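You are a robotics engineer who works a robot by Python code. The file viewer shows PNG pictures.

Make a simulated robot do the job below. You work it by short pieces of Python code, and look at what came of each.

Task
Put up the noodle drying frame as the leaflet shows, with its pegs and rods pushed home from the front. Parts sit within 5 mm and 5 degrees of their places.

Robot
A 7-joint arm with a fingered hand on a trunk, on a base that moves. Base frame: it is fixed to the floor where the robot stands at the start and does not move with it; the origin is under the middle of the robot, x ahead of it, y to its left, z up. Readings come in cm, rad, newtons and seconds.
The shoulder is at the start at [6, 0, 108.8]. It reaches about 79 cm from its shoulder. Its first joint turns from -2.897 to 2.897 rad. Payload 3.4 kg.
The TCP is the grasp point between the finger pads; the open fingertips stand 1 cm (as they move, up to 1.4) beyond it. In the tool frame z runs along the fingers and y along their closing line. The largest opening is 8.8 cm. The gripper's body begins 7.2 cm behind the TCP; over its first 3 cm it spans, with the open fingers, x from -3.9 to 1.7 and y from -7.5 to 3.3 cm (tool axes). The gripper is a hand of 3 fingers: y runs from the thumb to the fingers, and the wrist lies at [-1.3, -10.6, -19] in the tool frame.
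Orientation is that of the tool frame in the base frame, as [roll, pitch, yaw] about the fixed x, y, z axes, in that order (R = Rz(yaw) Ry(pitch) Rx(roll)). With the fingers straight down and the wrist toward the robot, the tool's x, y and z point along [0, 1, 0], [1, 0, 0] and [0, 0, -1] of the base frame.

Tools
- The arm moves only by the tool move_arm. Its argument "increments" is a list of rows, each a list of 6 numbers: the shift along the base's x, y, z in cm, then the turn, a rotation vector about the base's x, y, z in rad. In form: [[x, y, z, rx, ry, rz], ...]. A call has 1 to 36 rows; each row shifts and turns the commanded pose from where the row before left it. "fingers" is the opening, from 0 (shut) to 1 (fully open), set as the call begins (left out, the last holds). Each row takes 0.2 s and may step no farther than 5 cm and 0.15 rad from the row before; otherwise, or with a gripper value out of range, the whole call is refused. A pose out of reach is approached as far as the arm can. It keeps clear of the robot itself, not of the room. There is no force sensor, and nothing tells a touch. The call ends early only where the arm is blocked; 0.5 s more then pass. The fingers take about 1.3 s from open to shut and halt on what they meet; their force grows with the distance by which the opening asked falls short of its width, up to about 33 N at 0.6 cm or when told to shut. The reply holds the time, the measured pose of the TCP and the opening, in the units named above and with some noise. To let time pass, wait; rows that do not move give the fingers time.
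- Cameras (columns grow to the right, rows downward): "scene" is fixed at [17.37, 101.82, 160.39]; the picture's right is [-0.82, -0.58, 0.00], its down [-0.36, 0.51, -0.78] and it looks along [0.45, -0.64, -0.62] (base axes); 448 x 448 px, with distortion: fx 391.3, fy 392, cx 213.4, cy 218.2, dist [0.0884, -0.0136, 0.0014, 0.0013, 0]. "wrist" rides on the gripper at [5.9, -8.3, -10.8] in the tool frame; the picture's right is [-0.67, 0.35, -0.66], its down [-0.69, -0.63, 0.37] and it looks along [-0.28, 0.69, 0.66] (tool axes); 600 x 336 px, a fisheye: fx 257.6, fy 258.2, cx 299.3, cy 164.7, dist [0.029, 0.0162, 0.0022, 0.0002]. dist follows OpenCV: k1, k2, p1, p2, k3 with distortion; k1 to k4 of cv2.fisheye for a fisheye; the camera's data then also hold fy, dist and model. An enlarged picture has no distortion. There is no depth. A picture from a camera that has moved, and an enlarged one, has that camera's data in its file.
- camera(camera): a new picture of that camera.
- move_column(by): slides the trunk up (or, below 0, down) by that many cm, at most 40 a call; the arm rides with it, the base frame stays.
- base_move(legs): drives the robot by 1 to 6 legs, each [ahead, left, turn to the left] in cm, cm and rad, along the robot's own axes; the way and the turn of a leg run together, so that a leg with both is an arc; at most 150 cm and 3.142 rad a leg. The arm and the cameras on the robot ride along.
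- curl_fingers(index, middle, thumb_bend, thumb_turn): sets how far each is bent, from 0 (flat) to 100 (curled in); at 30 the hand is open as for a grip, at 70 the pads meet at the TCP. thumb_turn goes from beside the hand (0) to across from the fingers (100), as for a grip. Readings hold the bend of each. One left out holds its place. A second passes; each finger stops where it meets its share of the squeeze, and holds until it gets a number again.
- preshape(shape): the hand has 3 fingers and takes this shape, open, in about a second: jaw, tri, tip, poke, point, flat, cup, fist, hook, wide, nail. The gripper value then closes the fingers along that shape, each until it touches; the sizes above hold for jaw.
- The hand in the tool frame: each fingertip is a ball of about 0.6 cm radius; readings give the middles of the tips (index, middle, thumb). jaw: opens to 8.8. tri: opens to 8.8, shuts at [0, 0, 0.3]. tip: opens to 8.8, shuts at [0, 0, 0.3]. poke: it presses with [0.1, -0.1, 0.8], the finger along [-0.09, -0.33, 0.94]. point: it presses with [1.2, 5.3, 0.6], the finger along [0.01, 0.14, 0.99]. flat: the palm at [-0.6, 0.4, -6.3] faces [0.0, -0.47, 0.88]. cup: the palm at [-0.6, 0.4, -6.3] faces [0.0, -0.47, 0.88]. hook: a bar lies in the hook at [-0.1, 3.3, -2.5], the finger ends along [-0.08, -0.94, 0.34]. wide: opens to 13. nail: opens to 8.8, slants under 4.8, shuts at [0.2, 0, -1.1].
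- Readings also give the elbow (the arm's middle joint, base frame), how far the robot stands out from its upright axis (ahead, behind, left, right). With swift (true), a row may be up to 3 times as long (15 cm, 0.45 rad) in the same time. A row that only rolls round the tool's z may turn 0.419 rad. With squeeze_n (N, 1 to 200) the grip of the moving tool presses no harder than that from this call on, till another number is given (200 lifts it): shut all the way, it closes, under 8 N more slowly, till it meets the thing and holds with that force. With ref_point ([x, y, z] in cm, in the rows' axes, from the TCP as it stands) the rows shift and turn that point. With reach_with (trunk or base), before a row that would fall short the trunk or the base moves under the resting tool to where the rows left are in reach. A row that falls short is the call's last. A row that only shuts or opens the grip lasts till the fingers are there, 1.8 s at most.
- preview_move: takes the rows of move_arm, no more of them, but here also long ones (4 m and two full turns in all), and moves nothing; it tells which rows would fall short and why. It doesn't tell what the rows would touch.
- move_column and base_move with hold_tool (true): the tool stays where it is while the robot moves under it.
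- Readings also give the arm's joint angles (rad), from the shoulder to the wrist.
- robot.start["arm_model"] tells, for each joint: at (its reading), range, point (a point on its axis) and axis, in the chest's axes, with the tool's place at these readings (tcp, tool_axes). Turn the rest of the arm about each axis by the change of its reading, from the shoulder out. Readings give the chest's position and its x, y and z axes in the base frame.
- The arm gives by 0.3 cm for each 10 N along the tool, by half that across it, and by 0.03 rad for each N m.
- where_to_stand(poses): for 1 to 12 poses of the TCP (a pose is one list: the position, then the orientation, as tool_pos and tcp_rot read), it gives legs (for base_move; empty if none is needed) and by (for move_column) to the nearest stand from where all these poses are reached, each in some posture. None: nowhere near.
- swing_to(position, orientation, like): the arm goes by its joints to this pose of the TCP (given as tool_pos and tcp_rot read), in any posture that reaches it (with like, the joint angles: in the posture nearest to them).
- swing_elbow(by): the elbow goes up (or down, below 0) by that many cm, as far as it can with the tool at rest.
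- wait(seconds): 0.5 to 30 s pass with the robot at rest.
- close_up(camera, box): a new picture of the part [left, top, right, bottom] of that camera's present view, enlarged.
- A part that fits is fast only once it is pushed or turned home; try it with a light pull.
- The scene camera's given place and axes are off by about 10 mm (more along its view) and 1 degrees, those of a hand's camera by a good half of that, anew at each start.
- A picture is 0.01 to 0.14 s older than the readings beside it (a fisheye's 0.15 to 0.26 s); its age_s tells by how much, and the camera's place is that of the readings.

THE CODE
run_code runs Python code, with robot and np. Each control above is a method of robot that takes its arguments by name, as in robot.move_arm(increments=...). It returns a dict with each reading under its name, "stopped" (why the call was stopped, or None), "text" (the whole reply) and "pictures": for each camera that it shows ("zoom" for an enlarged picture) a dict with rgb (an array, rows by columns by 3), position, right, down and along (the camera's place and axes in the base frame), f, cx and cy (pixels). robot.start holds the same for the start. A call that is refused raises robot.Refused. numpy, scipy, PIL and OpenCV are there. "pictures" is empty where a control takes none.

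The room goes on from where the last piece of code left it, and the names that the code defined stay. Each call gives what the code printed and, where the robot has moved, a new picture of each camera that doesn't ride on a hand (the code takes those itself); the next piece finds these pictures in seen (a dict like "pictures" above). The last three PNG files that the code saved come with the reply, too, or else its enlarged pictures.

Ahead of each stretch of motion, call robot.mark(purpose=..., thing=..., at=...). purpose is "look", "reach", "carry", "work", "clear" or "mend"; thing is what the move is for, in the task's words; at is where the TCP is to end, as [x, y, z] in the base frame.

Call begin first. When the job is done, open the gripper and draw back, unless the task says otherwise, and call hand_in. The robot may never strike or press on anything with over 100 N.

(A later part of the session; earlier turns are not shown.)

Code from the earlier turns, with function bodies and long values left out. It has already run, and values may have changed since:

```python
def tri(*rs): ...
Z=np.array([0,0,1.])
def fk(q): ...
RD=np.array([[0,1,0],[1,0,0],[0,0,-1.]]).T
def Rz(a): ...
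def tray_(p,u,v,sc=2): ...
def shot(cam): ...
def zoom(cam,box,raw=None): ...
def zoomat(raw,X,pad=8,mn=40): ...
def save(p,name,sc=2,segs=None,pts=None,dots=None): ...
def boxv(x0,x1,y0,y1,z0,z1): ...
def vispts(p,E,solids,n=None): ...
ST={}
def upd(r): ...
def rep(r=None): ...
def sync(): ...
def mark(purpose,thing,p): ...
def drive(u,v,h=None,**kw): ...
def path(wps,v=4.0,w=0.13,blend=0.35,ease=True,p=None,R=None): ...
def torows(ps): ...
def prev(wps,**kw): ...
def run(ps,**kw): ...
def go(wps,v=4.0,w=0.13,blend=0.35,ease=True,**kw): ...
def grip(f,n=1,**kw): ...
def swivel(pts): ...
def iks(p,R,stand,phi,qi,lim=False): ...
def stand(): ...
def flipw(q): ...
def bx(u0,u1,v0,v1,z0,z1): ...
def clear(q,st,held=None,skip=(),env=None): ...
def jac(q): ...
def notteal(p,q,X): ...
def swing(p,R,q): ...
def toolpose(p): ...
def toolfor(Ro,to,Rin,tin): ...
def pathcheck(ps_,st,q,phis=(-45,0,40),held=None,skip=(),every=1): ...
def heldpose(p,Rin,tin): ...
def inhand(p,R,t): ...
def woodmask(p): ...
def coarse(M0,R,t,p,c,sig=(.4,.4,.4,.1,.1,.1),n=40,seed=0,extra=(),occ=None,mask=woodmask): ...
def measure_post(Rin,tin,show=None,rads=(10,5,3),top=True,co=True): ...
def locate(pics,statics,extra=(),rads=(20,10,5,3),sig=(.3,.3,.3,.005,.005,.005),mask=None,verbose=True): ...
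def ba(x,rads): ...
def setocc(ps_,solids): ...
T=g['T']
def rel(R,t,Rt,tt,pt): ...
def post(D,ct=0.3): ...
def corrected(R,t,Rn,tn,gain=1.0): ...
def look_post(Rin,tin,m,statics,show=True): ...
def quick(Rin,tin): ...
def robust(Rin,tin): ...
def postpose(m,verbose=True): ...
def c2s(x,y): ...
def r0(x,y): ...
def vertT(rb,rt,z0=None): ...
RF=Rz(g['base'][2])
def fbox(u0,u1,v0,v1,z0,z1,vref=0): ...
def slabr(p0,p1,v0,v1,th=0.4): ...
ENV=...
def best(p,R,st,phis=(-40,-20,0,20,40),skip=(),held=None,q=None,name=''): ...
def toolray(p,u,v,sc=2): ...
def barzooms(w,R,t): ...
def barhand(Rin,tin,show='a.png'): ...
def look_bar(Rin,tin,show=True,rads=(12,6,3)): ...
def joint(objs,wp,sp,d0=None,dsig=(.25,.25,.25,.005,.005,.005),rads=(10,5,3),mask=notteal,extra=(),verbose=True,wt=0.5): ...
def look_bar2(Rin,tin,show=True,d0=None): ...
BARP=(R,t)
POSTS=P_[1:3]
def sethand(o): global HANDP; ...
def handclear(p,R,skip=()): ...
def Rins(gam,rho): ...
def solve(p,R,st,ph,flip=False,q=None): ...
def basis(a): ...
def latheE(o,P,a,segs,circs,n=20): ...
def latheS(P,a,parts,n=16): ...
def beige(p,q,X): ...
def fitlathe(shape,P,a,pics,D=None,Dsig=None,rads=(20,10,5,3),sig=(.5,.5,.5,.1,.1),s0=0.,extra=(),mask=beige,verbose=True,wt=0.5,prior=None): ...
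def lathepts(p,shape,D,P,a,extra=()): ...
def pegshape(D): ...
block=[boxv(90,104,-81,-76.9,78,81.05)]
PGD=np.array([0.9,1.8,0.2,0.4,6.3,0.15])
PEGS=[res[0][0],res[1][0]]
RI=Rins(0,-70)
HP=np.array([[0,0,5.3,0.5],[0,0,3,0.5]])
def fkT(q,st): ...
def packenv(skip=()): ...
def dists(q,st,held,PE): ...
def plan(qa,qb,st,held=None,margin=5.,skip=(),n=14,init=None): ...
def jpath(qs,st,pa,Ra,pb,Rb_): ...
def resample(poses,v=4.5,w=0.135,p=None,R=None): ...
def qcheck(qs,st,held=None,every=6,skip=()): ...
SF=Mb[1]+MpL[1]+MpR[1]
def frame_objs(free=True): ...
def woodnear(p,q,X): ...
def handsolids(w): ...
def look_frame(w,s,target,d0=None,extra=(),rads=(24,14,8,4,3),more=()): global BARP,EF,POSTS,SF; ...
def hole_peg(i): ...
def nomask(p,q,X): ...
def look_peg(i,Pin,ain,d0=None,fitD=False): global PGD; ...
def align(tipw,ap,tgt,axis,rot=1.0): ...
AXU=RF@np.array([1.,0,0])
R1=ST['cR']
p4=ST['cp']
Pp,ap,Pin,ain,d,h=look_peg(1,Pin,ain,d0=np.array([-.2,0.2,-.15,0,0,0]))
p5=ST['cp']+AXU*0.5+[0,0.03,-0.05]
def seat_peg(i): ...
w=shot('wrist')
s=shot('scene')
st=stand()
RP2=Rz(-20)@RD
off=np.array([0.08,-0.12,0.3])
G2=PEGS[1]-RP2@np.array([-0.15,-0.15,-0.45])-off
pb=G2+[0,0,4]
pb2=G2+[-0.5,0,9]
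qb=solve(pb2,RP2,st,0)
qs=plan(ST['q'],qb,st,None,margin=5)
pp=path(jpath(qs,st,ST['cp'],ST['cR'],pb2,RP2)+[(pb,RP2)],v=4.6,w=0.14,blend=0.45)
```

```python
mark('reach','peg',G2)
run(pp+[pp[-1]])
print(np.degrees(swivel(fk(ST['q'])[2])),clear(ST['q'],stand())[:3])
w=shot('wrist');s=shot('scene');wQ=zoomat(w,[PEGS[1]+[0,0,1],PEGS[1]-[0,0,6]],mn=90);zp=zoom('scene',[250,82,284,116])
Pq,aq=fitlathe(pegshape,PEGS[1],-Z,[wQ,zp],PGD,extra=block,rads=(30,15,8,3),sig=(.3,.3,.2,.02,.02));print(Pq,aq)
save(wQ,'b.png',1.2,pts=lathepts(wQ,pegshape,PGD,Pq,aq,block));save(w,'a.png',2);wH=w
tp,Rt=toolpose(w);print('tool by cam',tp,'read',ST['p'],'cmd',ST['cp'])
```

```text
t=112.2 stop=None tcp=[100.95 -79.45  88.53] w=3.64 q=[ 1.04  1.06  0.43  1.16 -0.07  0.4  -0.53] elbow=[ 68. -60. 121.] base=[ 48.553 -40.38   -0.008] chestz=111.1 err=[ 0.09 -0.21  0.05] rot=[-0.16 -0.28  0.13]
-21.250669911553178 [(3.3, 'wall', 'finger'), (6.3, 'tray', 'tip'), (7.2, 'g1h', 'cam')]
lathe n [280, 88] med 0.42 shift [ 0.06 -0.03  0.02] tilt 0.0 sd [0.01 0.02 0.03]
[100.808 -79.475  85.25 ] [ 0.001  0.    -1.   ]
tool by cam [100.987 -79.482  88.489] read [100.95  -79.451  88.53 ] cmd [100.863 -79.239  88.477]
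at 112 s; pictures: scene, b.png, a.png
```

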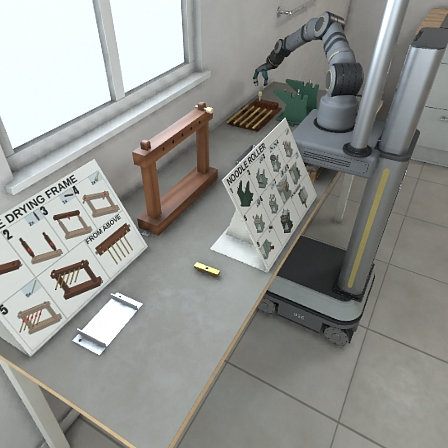

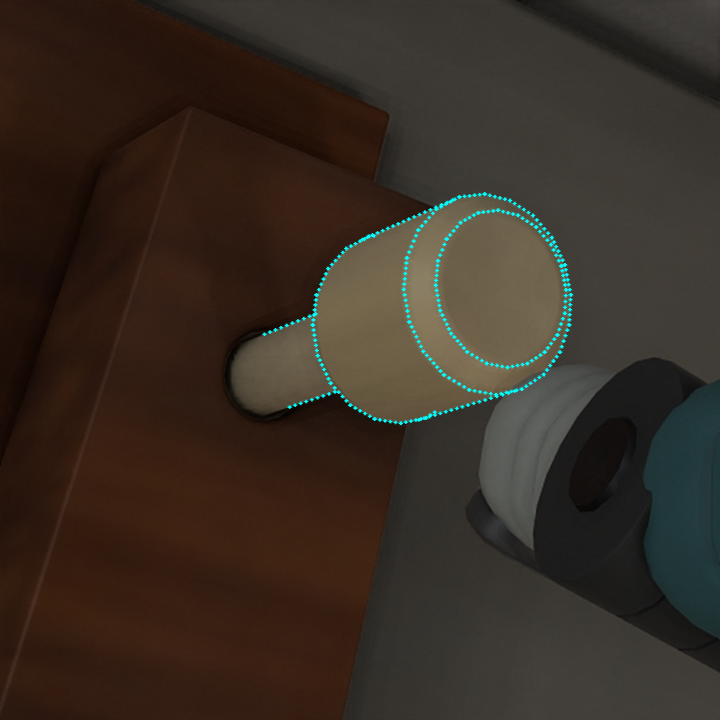

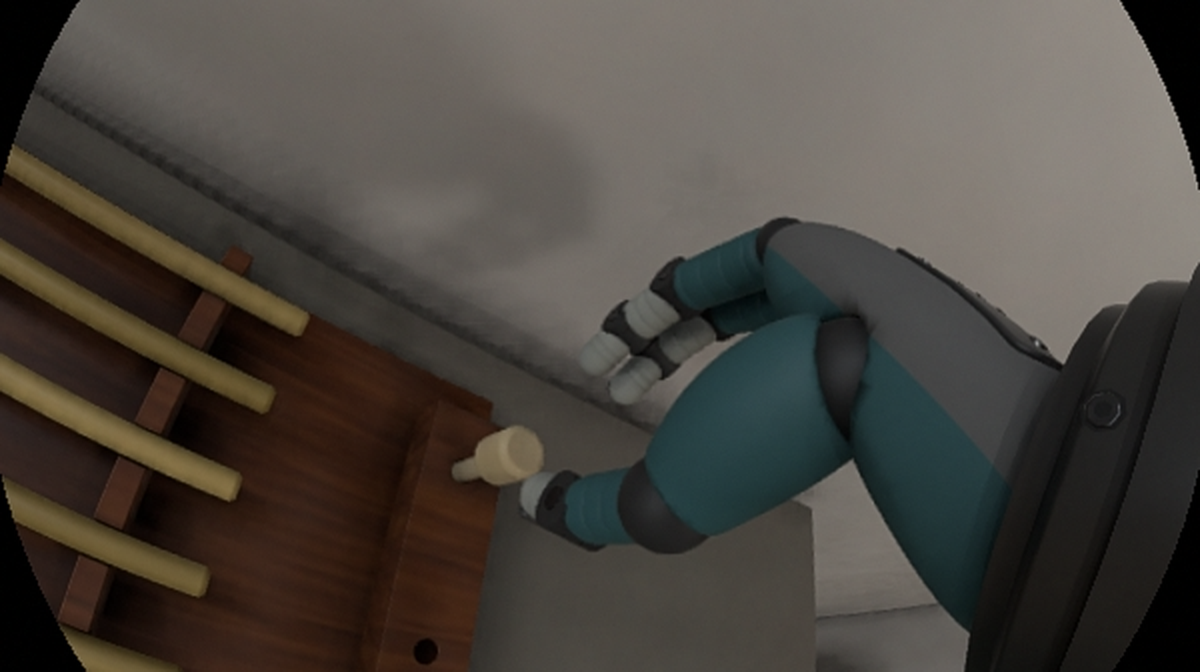

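```python
wH1=zoom('wrist',[60,110,190,230]);wH2=zoom('wrist',[20,210,150,330])
off=tp-ST['cp']
G=Pq-RP2@np.array([-0.18,-0.15,-0.55])-off-[0,0,0.05]
mark('reach','peg',G)
go([(G+[0,0,2],RP2),(G,RP2)],v=1.8)
r=grip(0.0,squeeze_n=12);print(r['fingertips'],r['bend'])
w=shot('wrist');s=shot('scene');a=zoomat(w,[Pq+[0,0,1],Pq-[0,0,5]],mn=110);b=zoom('scene',[245,75,285,115])
Pp,ap=fitlathe(pegshape,Pq,-Z,[a,b],PGD,extra=block,sig=(.3,.3,.3,.05,.05))
save(a,'a.png',1.2,pts=lathepts(a,pegshape,PGD,Pp,ap,block))
tp,Rt=toolpose(w);Pin,ain=Rt.T@(Pp-tp),Rt.T@ap;print(Pin,ain)
st=stand();sethand(1.8)
c0=ST['cp'];pp0=[(c0+[0,0,k],RP2) for k in (0.6,1.5,2.8)]
pa=c0+[-0.5,0,9];qa=iks(pa,RP2,st,swivel(fk(ST['q'])[2]),ST['q'])[0]
st2=np.array([33.5,-22,st[2],st[3]])
pe=hole_peg(0)+RF@[-2.2,0,0.2]-RI@(Pin+ain*6.37)
qe=solve(pe,RI,st2,-10);print('final',qe,clear(qe,st2,HP)[:3])
pm=np.array([92.,-30,114]);qm=solve(pm,RI,st,-10);print('mid',qm,clear(qm,st,HP)[:3])
qs=plan(qa,qm,st,HP);qcheck(qs,st,HP)
for du,dv in ((-7,0),(-13.5,0),(-14,6),(-14.5,12),(-15,18.4)): print(clear(qm,st+[du,dv,0,0],HP)[:2])
```

```text
t=113.4 stop=None tcp=[100.98 -79.22  84.68] w=3.64 q=[ 1.03  1.14  0.42  1.14 -0.08  0.34 -0.55] elbow=[ 69. -61. 119.] base=[ 48.553 -40.38   -0.008] chestz=111.1 err=[ 0.1  -0.11  0.04] rot=[-0.16 -0.28  0.13]
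t=115.0 stop=None tcp=[100.97 -79.22  84.67] w=1.11 q=[ 1.03  1.14  0.42  1.14 -0.08  0.34 -0.55] elbow=[ 69. -61. 119.] base=[ 48.553 -40.38   -0.008] chestz=111.1 err=[ 0.09 -0.11  0.03] rot=[-0.16 -0.28  0.13]
[[0.47, 0.54, 0.38], [-0.83, 1.17, 0.27], [-0.05, -1.58, 0.36]] [69.0, 65.0, 63.0, 100.0]
lathe n [85, 70] med 0.71 shift [-0.12 -0.   -0.09] tilt 1.0 sd [0.03 0.03 0.04]
[-0.278 -0.019 -0.469] [-0.015 -0.008  1.   ]
final [-0.892  0.732  0.259  1.351 -1.38   0.8   -1.019] [(1.3, 'topbar', 'held'), (1.8, 'postL', 'held'), (4.3, 'rleaf', 'hand')]
no solution
mid [-0.805 -0.502 -0.304  2.533 -1.262  0.339 -1.427] [(11.9, 'wall', 'held'), (13.0, 'sill', 'held'), (16.5, 'topbar', 'finger')]
[100. -79.  94.] [ 1.1  0.9  0.5  1.2 -0.1  0.5 -0.4] sw-22 (4.2, 'wall', 'finger')
[ 99. -75.  95.] [ 0.9  0.7  0.4  1.4 -0.3  0.5 -0.5] sw-15 (5.1, 'wall', 'finger')
[ 98. -70.  97.] [ 0.8  0.6  0.3  1.6 -0.4  0.5 -0.6] sw-9 (5.7, 'wall', 'finger')
[ 98. -65.  99.] [ 0.6  0.4  0.2  1.7 -0.4  0.5 -0.7] sw-5 (6.3, 'wall', 'finger')
[ 98. -60. 101.] [ 0.4  0.3  0.1  1.8 -0.5  0.6 -0.8] sw-3 (7.0, 'wall', 'finger')
[ 98. -55. 104.] [ 0.2  0.2  0.1  1.9 -0.6  0.6 -0.9] sw-1 (8.1, 'wall', 'finger')
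[ 98. -50. 106.] [-0.   0.1  0.   2.  -0.7  0.6 -1. ] sw-0 (8.1, 'sill', 'finger')
[ 97. -45. 108.] [-0.2 -0.  -0.1  2.2 -0.8  0.5 -1.1] sw-0 (8.7, 'sill', 'tip')
[ 96. -40. 110.] [-0.4 -0.2 -0.1  2.3 -0.9  0.5 -1.2] sw-1 (7.5, 'sill', 'held')
[ 95. -35. 112.] [-0.6 -0.3 -0.2  2.4 -1.1  0.4 -1.3] sw-5 (9.5, 'wall', 'held')
[ 92. -30. 114.] [-0.8 -0.5 -0.3  2.5 -1.3  0.3 -1.4] sw-10 (11.9, 'wall', 'held')
[(15.8, 'rleaf', 'hand'), (18.0, 'topbar', 'finger')]
[(12.8, 'rleaf', 'hand'), (20.9, 'topbar', 'held')]
[(8.8, 'rleaf', 'hand'), (15.9, 'topbar', 'held')]
[(7.3, 'rleaf', 'hand'), (11.9, 'topbar', 'held')]
[(7.0, 'rleaf', 'hand'), (8.3, 'pegR', 'held')]
at 115 s; pictures: scene, a.png
```

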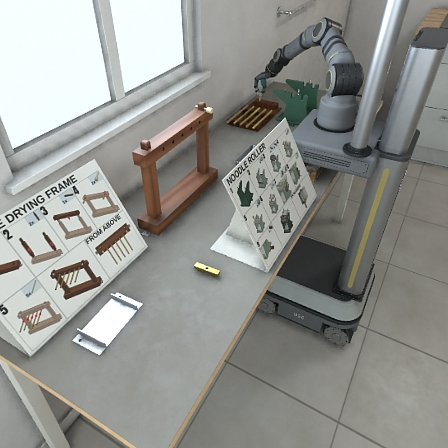

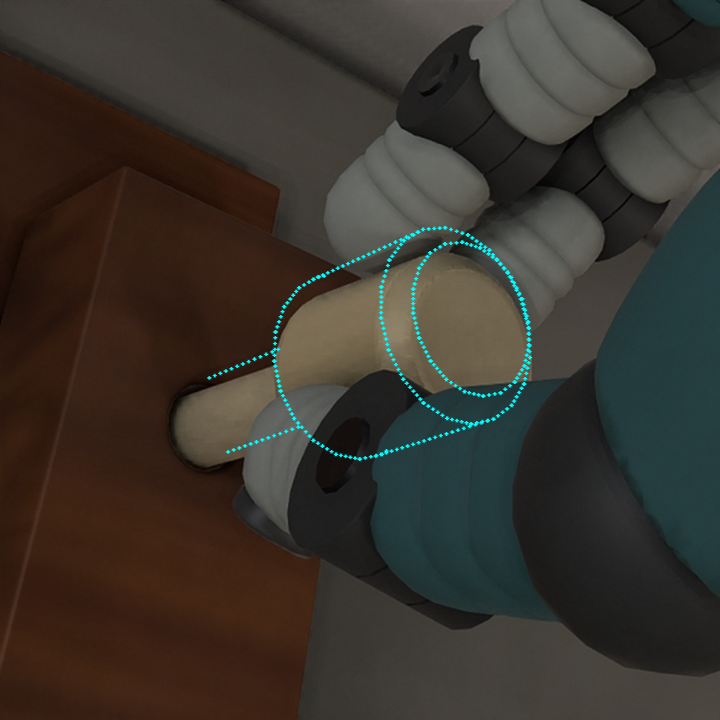

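```python
r=upd(robot.wait(seconds=0.5));print(r['fingertips'],r['bend'],r['grip_width'])
w=shot('wrist');s=shot('scene');a=zoomat(w,[Pq+[0,0,1],Pq-[0,0,5]],mn=110);b=zoom('scene',[245,75,285,115])
tp,Rt=toolpose(w)
Pp,ap=fitlathe(pegshape,tp+Rt@[-0.5,-0.25,-0.6],-Z,[a,b],PGD,extra=block,sig=(.3,.3,.3,.08,.08),mask=None)
save(a,'a.png',1.3,pts=lathepts(a,pegshape,PGD,Pp,ap,block));save(b,'b.png',1.7,pts=lathepts(b,pegshape,PGD,Pp,ap,block))
Pin,ain=Rt.T@(Pp-tp),Rt.T@ap;print(Pin,ain,Pp-Pq,tp,ST['cp'])
```

```text
[[0.5, 0.17, 0.22], [-0.92, 1.15, 0.39], [0.1, -0.99, 0.24]] [71.0, 64.0, 66.0, 100.0] 0.72
lathe n [98, 76] med 0.76 shift [-0.06 -0.16 -0.17] tilt 10.6 sd [0.03 0.04 0.05]
[-0.672 -0.248 -0.426] [-0.087  0.154  0.984] [-0.445 -0.245 -0.125] [100.826 -79.174  84.699] [100.887 -79.115  84.638]
at 116 s; pictures: scene, a.png, b.png
```

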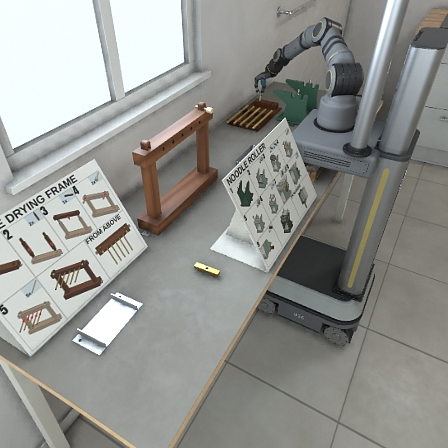

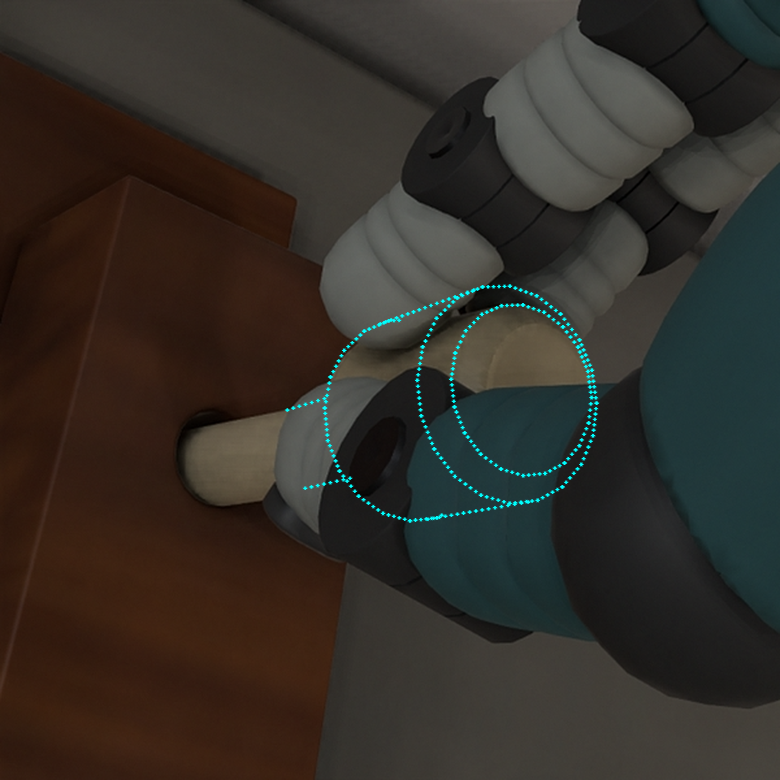

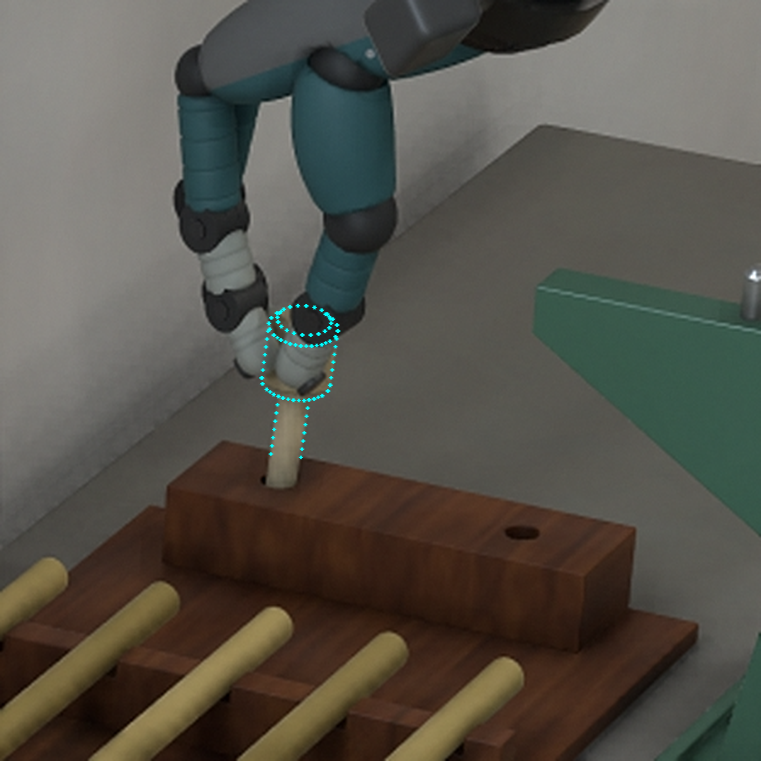

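```python
mark('mend','peg',ST['cp'])
r=grip(0.42);upd(robot.wait(seconds=0.5))
w=shot('wrist');s=shot('scene');a=zoomat(w,[Pq+[0,0,1],Pq-[0,0,5]],mn=110);b=zoom('scene',[245,75,285,115])
tp,Rt=toolpose(w)
Pp,ap=fitlathe(pegshape,Pq+[-0.1,-0.3,0],-Z,[a,b],PGD,extra=block,sig=(.3,.3,.2,.08,.08),rads=(30,20,10,5,3))
save(a,'a.png',1.3,pts=lathepts(a,pegshape,PGD,Pp,ap,block));save(b,'b.png',1.7,pts=lathepts(b,pegshape,PGD,Pp,ap,block))
Pin,ain=Rt.T@(Pp-tp),Rt.T@ap;print(Pin,ain,Pp-Pq,tp,ST['cp'],ST['r']['fingertips'])
```

```text
t=117.1 stop=None tcp=[100.97 -79.23  84.67] w=3.59 q=[ 1.03  1.14  0.42  1.14 -0.08  0.34 -0.55] elbow=[ 68. -61. 119.] base=[ 48.553 -40.38   -0.008] chestz=111.1 err=[ 0.08 -0.12  0.03] rot=[-0.16 -0.28  0.13]
lathe n [76, 57] med 0.88 shift [-0.4  -0.35  0.04] tilt 11.7 sd [0.03 0.06 0.07]
[-1.017 -0.161 -0.603] [0.172 0.102 0.98 ] [-0.501 -0.649  0.043] [100.808 -79.225  84.689] [100.887 -79.115  84.638] [[0.51, 2.44, 0.31], [-0.83, 2.43, 0.42], [0.01, -2.53, 0.24]]
at 118 s; pictures: scene, a.png, b.png
```

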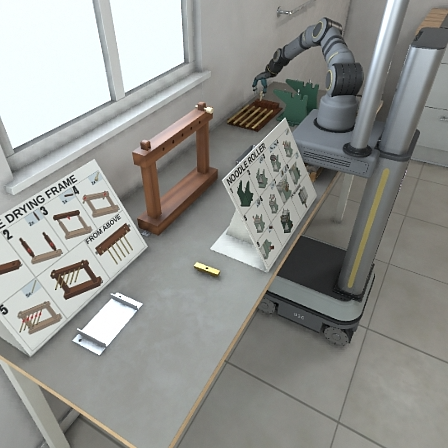

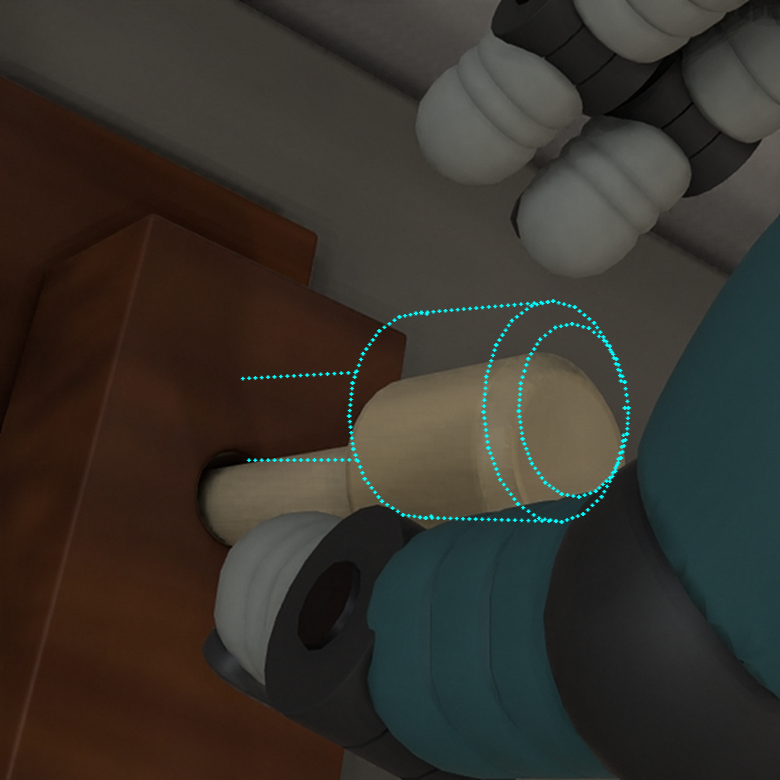

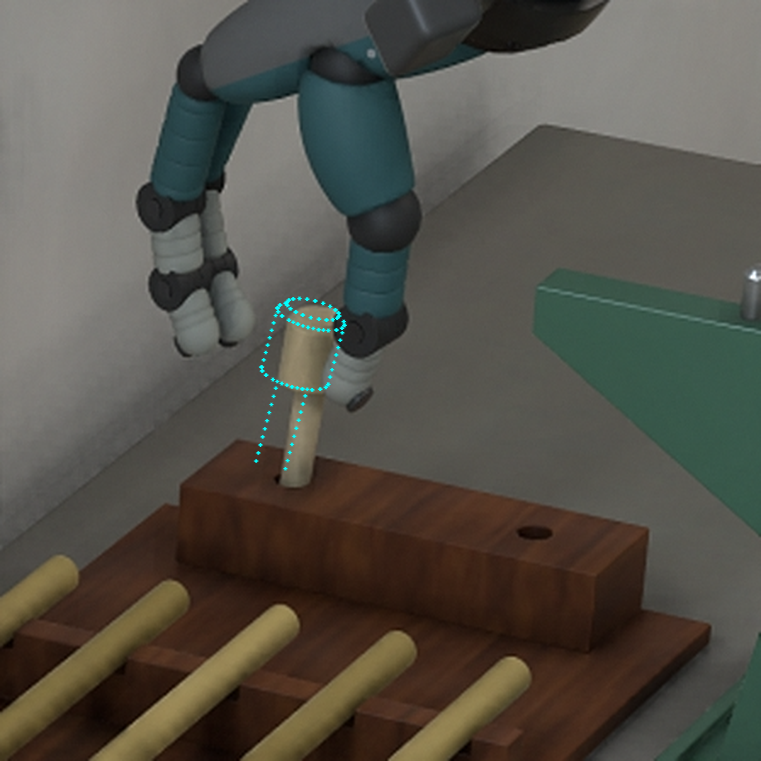

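```python
X1,e1=tri(tray_(a,574,432,1.3),tray_(b,319,318,1.7));X2,e2=tri(tray_(a,230,497,1.3),tray_(b,294,480,1.7));print(X1,e1,X2,e2)
a0_=(X2-X1)/np.linalg.norm(X2-X1)
block=[boxv(89,104,-82,-77.3,78,81.05)]
Pp,ap=fitlathe(pegshape,X1,a0_,[a,b],PGD,extra=block,sig=(.3,.3,.2,.08,.08),rads=(12,8,5,3))
save(a,'a.png',1.3,pts=lathepts(a,pegshape,PGD,Pp,ap,block));save(b,'b.png',1.7,pts=lathepts(b,pegshape,PGD,Pp,ap,block))
Pin,ain=Rt.T@(Pp-tp),Rt.T@ap;print(Pin,ain,Pp-Pq,Pp,ap)
```

```text
[100.267 -80.459  84.943] [0.02, 0.02] [100.304 -79.733  80.788] [0.02, 0.02]
lathe n [152, 64] med 0.33 shift [-0.32  0.24  0.22] tilt 6.7 sd [0.02 0.03 0.04]
[-1.227 -0.467 -0.48 ] [0.092 0.035 0.995] [-0.86  -0.743 -0.082] [ 99.948 -80.219  85.168] [ 0.068  0.071 -0.995]
at 118 s; pictures: a.png, b.png
```

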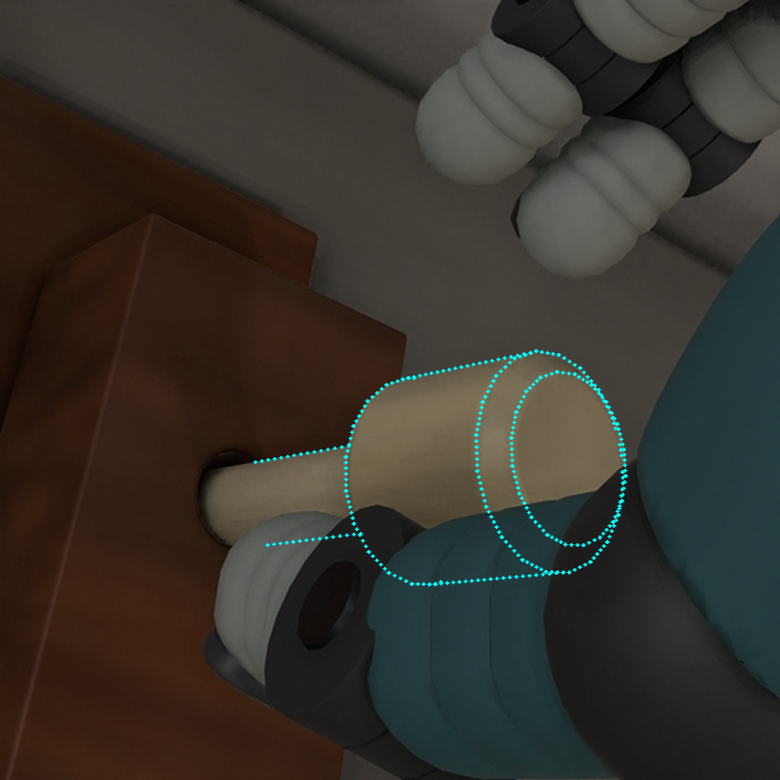

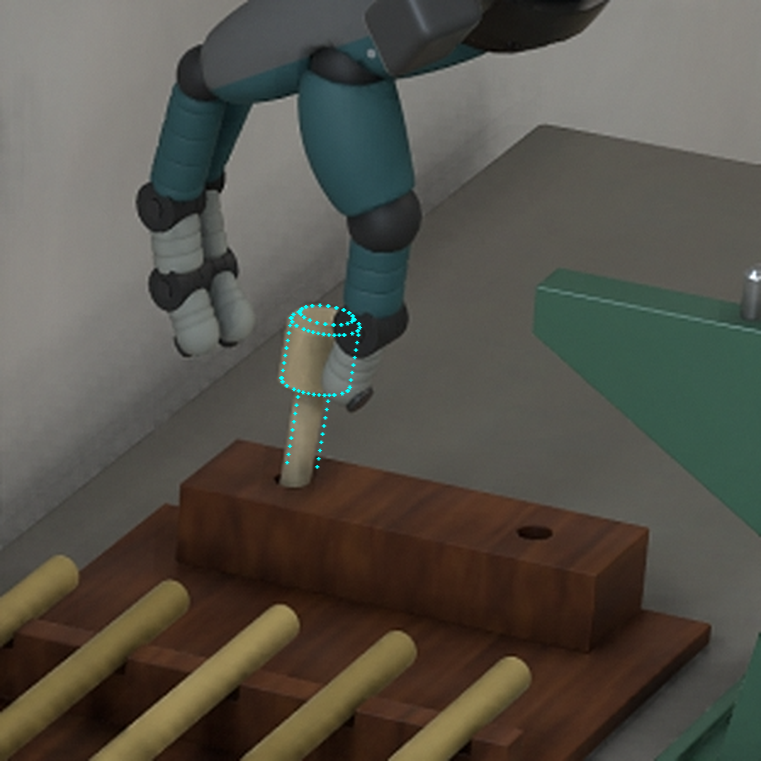

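```python
cg=Pin+ain*0.85
G=ST['cp']+RP2@(cg-np.array([-0.08,-0.2,0.3]));print(G-ST['cp'])
mark('mend','peg',G)
run([((ST['cp']+G)/2,RP2),(G,RP2),(G,RP2),(G,RP2)])
w=shot('wrist');s=shot('scene');a=zoomat(w,[Pp+[0,0,1],Pp-[0,0,5]],mn=110);b=zoom('scene',[245,75,285,115]);tp,Rt=toolpose(w)
P2,a2=fitlathe(pegshape,Pp,ap,[a,b],PGD,extra=block,sig=(.3,.3,.2,.05,.05),rads=(25,15,8,5,3))
print('head in tool',Rt.T@(P2+a2*0.85-tp));save(a,'a.png',1.3,pts=lathepts(a,pegshape,PGD,P2,a2,block))
```

```text
[-0.59  -0.924 -0.066]
t=118.5 stop=None tcp=[100.32 -80.02  84.5 ] w=3.63 q=[ 1.05  1.16  0.44  1.12 -0.08  0.35 -0.58] elbow=[ 68. -61. 119.] base=[ 48.553 -40.38   -0.008] chestz=111.1 err=[ 0.02  0.01 -0.07] rot=[ 0.08 -0.12  0.3 ]
lathe n [273, 80] med 0.28 shift [ 0.01 -0.25 -0.15] tilt 0.1 sd [0.01 0.01 0.02]
head in tool [-0.24  -0.23   0.282]
at 119 s; pictures: scene, a.png
```

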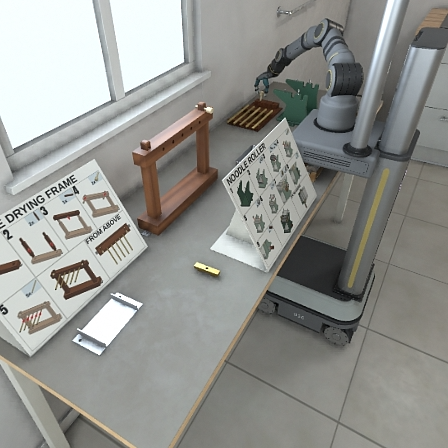

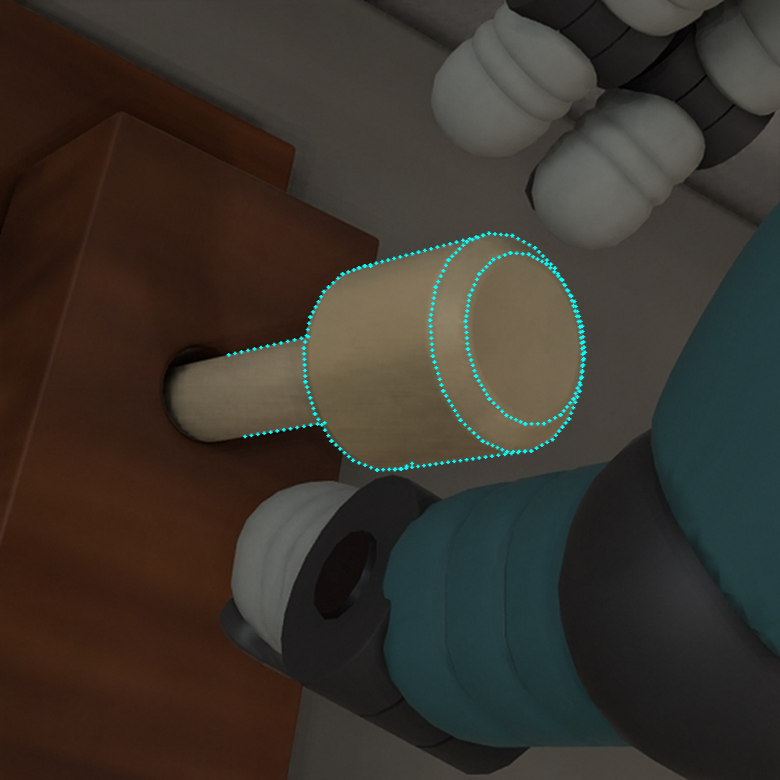

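```python
G=ST['cp']+RP2@np.array([-0.14,0,0])
r=run([(G,RP2)]*6,fingers=0.09,squeeze_n=12);print(r['fingertips'],r['bend'])
r=upd(robot.wait(seconds=0.6));print(r['fingertips'],r['bend'],r['grip_width'])
w=shot('wrist');s=shot('scene');a=zoomat(w,[P2+[0,0,1],P2-[0,0,5]],mn=110);b=zoom('scene',[245,75,285,115]);tp,Rt=toolpose(w)
P3,a3=fitlathe(pegshape,P2,a2,[a,b],PGD,extra=block,sig=(.3,.3,.2,.05,.05),rads=(25,15,8,5,3))
print('head in tool',Rt.T@(P3+a3*0.85-tp),Rt.T@a3);save(a,'a.png',1.3,pts=lathepts(a,pegshape,PGD,P3,a3,block))
```

```text
t=119.8 stop=None tcp=[100.17 -80.11  84.55] w=1.55 q=[ 1.06  1.16  0.44  1.13 -0.08  0.35 -0.58] elbow=[ 68. -62. 119.] base=[ 48.553 -40.38   -0.008] chestz=111.1 err=[-0.08  0.06 -0.02] rot=[-0.09 -0.25  0.25]
[[0.5, 1.24, 0.28], [-1.01, 1.15, 0.17], [-0.04, -1.22, 0.09]] [64.0, 66.0, 62.0, 100.0]
[[0.5, 1.24, 0.28], [-1.01, 1.15, 0.17], [-0.04, -1.22, 0.09]] [64.0, 66.0, 62.0, 100.0] 1.55
lathe n [220, 80] med 0.26 shift [0.33 0.21 0.2 ] tilt 2.4 sd [0.01 0.02 0.02]
head in tool [ 0.078 -0.009  0.118] [ 0.085 -0.005  0.996]
at 120 s; pictures: scene, a.png
```

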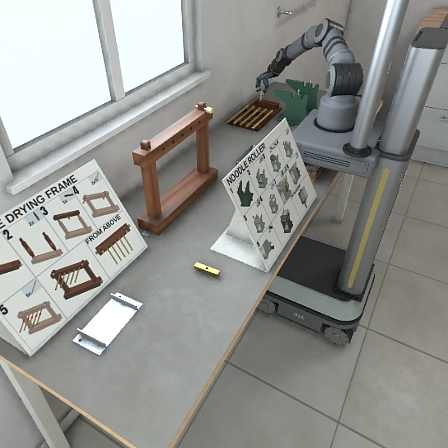

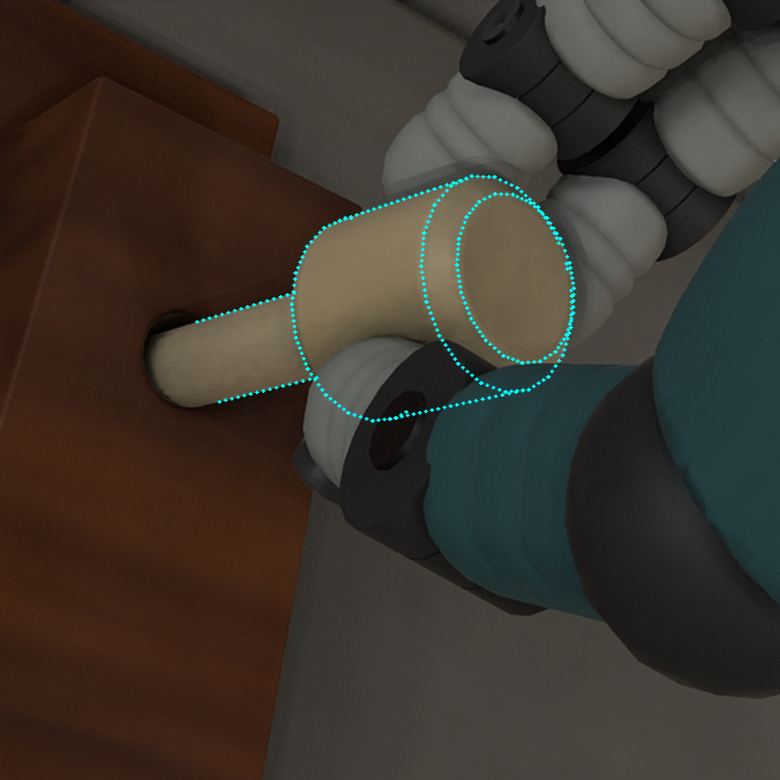

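```python
c0=ST['cp']
mark('carry','peg',hole_peg(0)-AXU*2.3)
run([(c0-a3*k,RP2) for k in (0.5,1.3,2.3,3.5)]+[(c0-a3*3.5+[0,0,2.5],RP2)])
print(ST['r']['fingertips'])
w=shot('wrist');tp,Rt=toolpose(w);Pin,ain=Rt.T@(tp+Rt@(Rt.T@(P3-c0)) -tp),RP2.T@a3
Pin=np.array([0.078,-0.009,0.118])-ain*0.85
a=zoomat(w,[tp+Rt@Pin,tp+Rt@(Pin+6.3*ain)],mn=110)
P4,a4=fitlathe(pegshape,tp+Rt@Pin,Rt@ain,[a],PGD,sig=(.2,.2,.2,.08,.08),rads=(25,15,8,5,3),s0=0.85);Pin,ain=Rt.T@(P4-tp),Rt.T@a4;print(Pin+0.85*ain,ain)
save(a,'a.png',1.2,pts=lathepts(a,pegshape,PGD,P4,a4))
st=stand()
pm=np.array([91.,-9,116.5]);qm=solve(pm,RI,st,-12);print('mid',qm,clear(qm,st,HP)[:3])
qs=plan(ST['q'],qm,st,HP,margin=6);qcheck(qs,st,HP);print(min(clear(q,st,HP)[0] for q in qs))
for du,dv in ((-7,0),(-13.5,0),(-14,6),(-14.5,12),(-15,18.4)): print(clear(qm,st+[du,dv,0,0],HP)[:2])
pp=path(jpath(qs,st,ST['cp'],ST['cR'],pm,RI),v=4.6,w=0.14,blend=0.45);print(len(pp))
print(robot.preview_move(increments=torows(pp)[:36])['text'])
```

```text
t=121.9 stop=None tcp=[ 99.97 -80.43  90.55] w=1.54 q=[ 1.08  1.02  0.44  1.16 -0.06  0.44 -0.55] elbow=[ 67. -61. 122.] base=[ 48.553 -40.38   -0.008] chestz=111.1 err=[-0.18  0.02 -0.01] rot=[-0.09 -0.25  0.25]
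[[0.5, 1.24, 0.28], [-1.01, 1.15, 0.17], [-0.04, -1.22, 0.09]]
lathe n [295] med 0.14 shift [ 0.01 -0.02 -0.01] tilt 2.4 sd [0.01 0.02 0.02]
[0.061 0.006 0.125] [ 0.068 -0.038  0.997]
mid [ 0.236  0.192  1.375  1.965 -1.334  0.86  -1.076] [(4.3, 'postR', 'finger'), (4.7, 'pegR', 'finger'), (6.3, 'topbar', 'finger')]
[100. -81.  90.] [ 1.1  1.   0.4  1.2 -0.1  0.4 -0.6] sw-22 (3.5, 'tray', 'held')
[ 98. -75.  93.] [ 1.1  0.9  0.5  1.4 -0.1  0.6 -0.6] sw-22 (5.9, 'wall', 'finger')
[ 98. -68.  96.] [ 1.1  0.7  0.6  1.5 -0.2  0.7 -0.6] sw-22 (6.0, 'g1h', 'held')
[ 98. -61.  99.] [ 1.   0.6  0.7  1.6 -0.3  0.8 -0.7] sw-21 (6.2, 'wall', 'finger')
[ 98. -54. 103.] [ 0.9  0.5  0.8  1.7 -0.4  0.9 -0.7] sw-20 (6.7, 'wall', 'finger')
[ 98. -47. 106.] [ 0.8  0.4  0.9  1.7 -0.5  1.  -0.8] sw-18 (6.1, 'sill', 'finger')
[ 98. -40. 110.] [ 0.7  0.3  1.   1.8 -0.7  1.  -0.8] sw-15 (8.5, 'sill', 'finger')
[ 97. -32. 113.] [ 0.5  0.2  1.1  1.8 -0.8  1.1 -0.9] sw-13 (9.0, 'sill', 'held')
[ 96. -25. 115.] [ 0.4  0.2  1.2  1.8 -1.   1.1 -0.9] sw-12 (9.5, 'wall', 'held')
[ 94. -17. 117.] [ 0.3  0.2  1.3  1.9 -1.1  1.  -1. ] sw-11 (6.5, 'postR', 'finger')
[ 91.  -9. 116.] [ 0.2  0.2  1.4  2.  -1.3  0.9 -1.1] sw-12 (4.3, 'postR', 'finger')
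(3.5, 'tray', 'held')
[(7.3, 'pegR', 'finger'), (7.7, 'postR', 'held')]
[(9.5, 'rleaf', 'hand'), (9.6, 'pegR', 'held')]
[(9.2, 'rleaf', 'hand'), (10.3, 'pegR', 'held')]
[(9.0, 'rleaf', 'hand'), (12.3, 'topbar', 'held')]
[(8.9, 'rleaf', 'hand'), (12.7, 'topbar', 'held')]
26
every row is in reach
fingertips at the last pose, as now bent (base frame): [[91.8, -0.3, 115.1], [91.6, 1.0, 115.8], [91.6, -0.7, 117.6]]
at 122 s; pictures: scene, a.png
```

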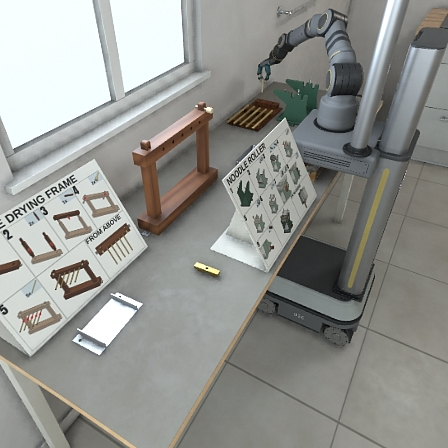

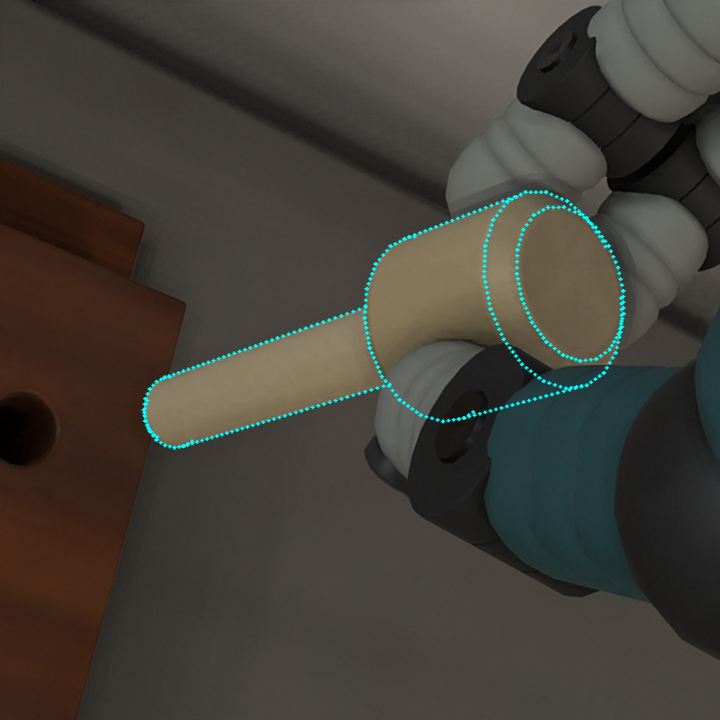

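```python
import inspect
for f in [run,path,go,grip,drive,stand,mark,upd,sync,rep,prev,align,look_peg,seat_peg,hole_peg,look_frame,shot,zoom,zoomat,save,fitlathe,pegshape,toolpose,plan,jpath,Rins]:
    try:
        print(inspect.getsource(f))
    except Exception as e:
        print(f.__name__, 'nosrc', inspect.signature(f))
print(len(pp), pp[0], pp[-1])
print(ST['cp'], ST['p'], stand())
```

```text
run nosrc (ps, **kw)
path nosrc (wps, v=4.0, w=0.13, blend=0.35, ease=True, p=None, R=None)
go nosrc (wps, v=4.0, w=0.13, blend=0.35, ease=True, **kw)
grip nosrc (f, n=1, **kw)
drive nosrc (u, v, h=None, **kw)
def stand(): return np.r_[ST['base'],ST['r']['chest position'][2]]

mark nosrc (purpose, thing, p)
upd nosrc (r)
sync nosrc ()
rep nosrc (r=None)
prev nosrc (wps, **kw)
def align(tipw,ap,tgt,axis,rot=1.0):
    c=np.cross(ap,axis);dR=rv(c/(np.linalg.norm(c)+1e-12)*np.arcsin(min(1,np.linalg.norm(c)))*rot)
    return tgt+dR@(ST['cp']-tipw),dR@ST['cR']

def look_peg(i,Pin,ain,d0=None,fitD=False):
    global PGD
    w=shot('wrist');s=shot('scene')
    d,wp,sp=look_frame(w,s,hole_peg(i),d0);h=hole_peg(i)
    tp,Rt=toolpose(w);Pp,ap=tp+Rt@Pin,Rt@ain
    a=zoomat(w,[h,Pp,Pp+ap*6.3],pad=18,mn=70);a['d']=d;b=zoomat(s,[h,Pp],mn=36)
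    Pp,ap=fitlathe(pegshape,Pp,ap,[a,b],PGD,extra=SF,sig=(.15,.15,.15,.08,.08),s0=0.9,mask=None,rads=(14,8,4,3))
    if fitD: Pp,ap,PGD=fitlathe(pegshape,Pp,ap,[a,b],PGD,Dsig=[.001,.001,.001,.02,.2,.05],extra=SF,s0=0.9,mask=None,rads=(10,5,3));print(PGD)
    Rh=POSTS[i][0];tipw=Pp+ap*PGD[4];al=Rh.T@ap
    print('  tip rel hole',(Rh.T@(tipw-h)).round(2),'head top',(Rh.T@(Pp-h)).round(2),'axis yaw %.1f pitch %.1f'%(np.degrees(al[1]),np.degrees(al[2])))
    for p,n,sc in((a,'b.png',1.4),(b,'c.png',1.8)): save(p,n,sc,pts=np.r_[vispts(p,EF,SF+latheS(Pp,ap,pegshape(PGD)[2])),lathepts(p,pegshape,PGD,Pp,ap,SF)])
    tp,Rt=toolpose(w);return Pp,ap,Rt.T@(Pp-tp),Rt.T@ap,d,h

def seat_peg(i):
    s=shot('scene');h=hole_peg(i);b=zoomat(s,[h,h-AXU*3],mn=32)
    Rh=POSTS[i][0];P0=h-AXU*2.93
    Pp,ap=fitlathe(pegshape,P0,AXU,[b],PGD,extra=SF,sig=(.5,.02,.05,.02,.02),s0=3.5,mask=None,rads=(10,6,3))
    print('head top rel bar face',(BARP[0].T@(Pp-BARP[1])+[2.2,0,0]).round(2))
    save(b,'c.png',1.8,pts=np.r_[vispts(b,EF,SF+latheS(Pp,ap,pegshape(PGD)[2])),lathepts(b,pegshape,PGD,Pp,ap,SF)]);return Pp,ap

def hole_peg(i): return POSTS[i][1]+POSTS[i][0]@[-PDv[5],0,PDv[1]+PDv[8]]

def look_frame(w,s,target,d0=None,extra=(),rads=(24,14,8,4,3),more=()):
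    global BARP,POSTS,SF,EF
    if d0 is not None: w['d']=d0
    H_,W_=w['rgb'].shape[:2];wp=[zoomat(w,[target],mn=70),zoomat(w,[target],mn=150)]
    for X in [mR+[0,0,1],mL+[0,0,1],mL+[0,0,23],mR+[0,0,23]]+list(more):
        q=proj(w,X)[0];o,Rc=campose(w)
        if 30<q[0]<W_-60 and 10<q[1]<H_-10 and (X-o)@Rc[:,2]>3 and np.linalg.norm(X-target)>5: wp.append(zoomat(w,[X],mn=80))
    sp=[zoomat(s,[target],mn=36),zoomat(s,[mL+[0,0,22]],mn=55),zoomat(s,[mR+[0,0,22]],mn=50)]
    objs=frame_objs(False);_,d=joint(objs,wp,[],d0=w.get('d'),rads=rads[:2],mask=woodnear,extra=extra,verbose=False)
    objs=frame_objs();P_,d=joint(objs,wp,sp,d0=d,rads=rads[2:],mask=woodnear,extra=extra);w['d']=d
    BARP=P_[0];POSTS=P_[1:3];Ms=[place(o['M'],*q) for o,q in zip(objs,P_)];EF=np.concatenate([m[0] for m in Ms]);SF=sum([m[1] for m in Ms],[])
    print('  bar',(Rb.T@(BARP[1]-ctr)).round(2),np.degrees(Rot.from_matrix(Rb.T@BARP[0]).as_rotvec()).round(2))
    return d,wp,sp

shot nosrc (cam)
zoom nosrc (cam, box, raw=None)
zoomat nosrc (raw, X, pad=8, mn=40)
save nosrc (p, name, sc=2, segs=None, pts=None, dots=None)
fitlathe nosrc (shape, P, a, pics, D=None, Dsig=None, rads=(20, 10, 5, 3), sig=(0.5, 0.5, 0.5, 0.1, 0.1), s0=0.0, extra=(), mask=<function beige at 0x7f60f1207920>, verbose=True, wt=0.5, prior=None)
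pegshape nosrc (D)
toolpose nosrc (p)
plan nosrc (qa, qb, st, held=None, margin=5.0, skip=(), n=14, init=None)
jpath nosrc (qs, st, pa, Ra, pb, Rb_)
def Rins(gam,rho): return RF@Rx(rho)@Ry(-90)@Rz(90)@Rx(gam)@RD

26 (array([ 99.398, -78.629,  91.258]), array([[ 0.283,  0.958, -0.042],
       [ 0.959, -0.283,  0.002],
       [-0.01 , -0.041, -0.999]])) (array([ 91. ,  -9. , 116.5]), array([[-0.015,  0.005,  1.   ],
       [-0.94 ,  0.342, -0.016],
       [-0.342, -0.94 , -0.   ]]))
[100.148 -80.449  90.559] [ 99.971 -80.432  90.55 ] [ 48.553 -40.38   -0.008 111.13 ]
at 122 s; pictures: none, as the robot has not moved
```

```python
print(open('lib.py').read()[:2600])
mark('carry','peg',(91,-9,116.5))
r=run(pp)
print(clear(ST['q'],stand())[:4])
```

```text
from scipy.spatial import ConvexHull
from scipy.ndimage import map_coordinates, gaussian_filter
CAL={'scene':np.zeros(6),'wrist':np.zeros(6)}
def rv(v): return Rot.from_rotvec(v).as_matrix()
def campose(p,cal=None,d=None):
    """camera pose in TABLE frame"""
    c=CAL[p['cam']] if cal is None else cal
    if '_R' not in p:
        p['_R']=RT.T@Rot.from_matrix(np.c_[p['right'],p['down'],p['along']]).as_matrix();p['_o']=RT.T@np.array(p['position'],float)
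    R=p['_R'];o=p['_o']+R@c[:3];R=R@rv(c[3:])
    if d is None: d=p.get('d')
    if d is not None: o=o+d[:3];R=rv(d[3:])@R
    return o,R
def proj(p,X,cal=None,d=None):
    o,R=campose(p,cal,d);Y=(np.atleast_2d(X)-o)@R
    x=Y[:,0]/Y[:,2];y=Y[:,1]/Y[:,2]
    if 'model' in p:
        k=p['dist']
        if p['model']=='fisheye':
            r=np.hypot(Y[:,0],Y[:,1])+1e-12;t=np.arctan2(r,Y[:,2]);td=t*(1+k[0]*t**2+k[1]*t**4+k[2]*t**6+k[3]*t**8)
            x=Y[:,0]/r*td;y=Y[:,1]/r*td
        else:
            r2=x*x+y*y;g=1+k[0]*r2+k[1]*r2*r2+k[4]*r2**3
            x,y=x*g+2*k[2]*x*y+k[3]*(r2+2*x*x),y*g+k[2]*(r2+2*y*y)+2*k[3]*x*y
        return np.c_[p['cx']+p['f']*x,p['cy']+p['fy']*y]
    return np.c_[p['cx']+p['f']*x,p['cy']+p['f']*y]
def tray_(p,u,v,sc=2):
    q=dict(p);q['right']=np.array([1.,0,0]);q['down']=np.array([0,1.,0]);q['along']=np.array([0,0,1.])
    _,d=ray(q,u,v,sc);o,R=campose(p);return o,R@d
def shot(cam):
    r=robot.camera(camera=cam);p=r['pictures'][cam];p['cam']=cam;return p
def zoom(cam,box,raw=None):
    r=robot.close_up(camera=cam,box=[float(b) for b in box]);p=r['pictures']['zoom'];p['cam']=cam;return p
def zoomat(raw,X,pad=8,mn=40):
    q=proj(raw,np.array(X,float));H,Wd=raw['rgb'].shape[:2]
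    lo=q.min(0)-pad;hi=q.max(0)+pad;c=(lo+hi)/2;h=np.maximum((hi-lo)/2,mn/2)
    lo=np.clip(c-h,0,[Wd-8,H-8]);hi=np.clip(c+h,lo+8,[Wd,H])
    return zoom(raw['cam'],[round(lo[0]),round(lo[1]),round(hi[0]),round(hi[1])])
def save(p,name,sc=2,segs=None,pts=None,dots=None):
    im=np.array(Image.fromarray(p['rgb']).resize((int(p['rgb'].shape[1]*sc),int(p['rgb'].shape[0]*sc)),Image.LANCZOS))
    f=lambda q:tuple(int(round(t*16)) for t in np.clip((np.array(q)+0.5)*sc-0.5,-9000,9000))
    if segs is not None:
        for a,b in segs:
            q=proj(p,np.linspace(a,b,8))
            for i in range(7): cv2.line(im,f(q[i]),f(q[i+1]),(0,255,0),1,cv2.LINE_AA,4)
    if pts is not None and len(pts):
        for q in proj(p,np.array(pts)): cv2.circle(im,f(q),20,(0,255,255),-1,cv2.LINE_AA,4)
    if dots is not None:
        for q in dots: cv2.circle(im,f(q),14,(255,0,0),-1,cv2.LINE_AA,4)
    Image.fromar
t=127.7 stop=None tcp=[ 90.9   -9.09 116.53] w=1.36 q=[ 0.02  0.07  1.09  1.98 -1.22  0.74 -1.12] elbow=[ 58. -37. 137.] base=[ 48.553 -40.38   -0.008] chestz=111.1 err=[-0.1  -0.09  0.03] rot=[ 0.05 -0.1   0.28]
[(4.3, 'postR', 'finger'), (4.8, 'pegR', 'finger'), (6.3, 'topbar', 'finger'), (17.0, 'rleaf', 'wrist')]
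at 128 s; pictures: scene
```

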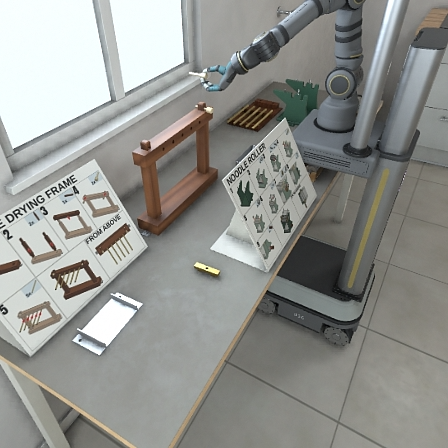

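```python
w=shot('wrist');s=shot('scene')
tp,Rt=toolpose(w);Pp,ap=tp+Rt@Pin,Rt@ain
a=zoomat(w,[Pp,Pp+ap*6.3],pad=18,mn=70);b=zoomat(s,[Pp,Pp+ap*6.3],mn=40)
save(a,'b.png',1.4,pts=lathepts(a,pegshape,PGD,Pp,ap));save(b,'c.png',1.6,pts=lathepts(b,pegshape,PGD,Pp,ap));save(w,'a.png',1.6)
print(Pin,ain);print({k:v for k,v in ST['r'].items() if k not in('pictures','text')})
```

```text
[ 0.003  0.039 -0.722] [ 0.068 -0.038  0.997]
{'stopped': None, 'time_s': 127.7, 'tool_pos': [91.35, -0.34, 116.53], 'tcp_rot': [-1.569, 0.35, -1.485], 'grip_width': 1.36, 'shape': 'jaw', 'bend': [66.0, 67.0, 64.0, 100.0], 'fingertips': [[0.47, 1.16, 0.34], [-0.85, 1.08, 0.13], [-0.07, -1.3, 0.22]], 'joint angles': [0.021, 0.07, 1.086, 1.979, -1.216, 0.745, -1.122], 'elbow': [61.4, -31.44, 136.81], "joints allow a turn about the tool's z of": [0.349, -2.618], 'trunk travel left (down, up)': [-58.5, 0.5], 'robot x, y, heading': [52.2, -35.54, 0.088], 'stands out': [43.4, 27.9, 34.9, 26.1], 'chest position': [52.0, -35.24, 111.14], 'chest axes': [[0.996, 0.0892, 0.0006], [-0.0892, 0.996, -0.001], [-0.0007, 0.0009, 1.0]]}
at 128 s; pictures: b.png, c.png, a.png
```

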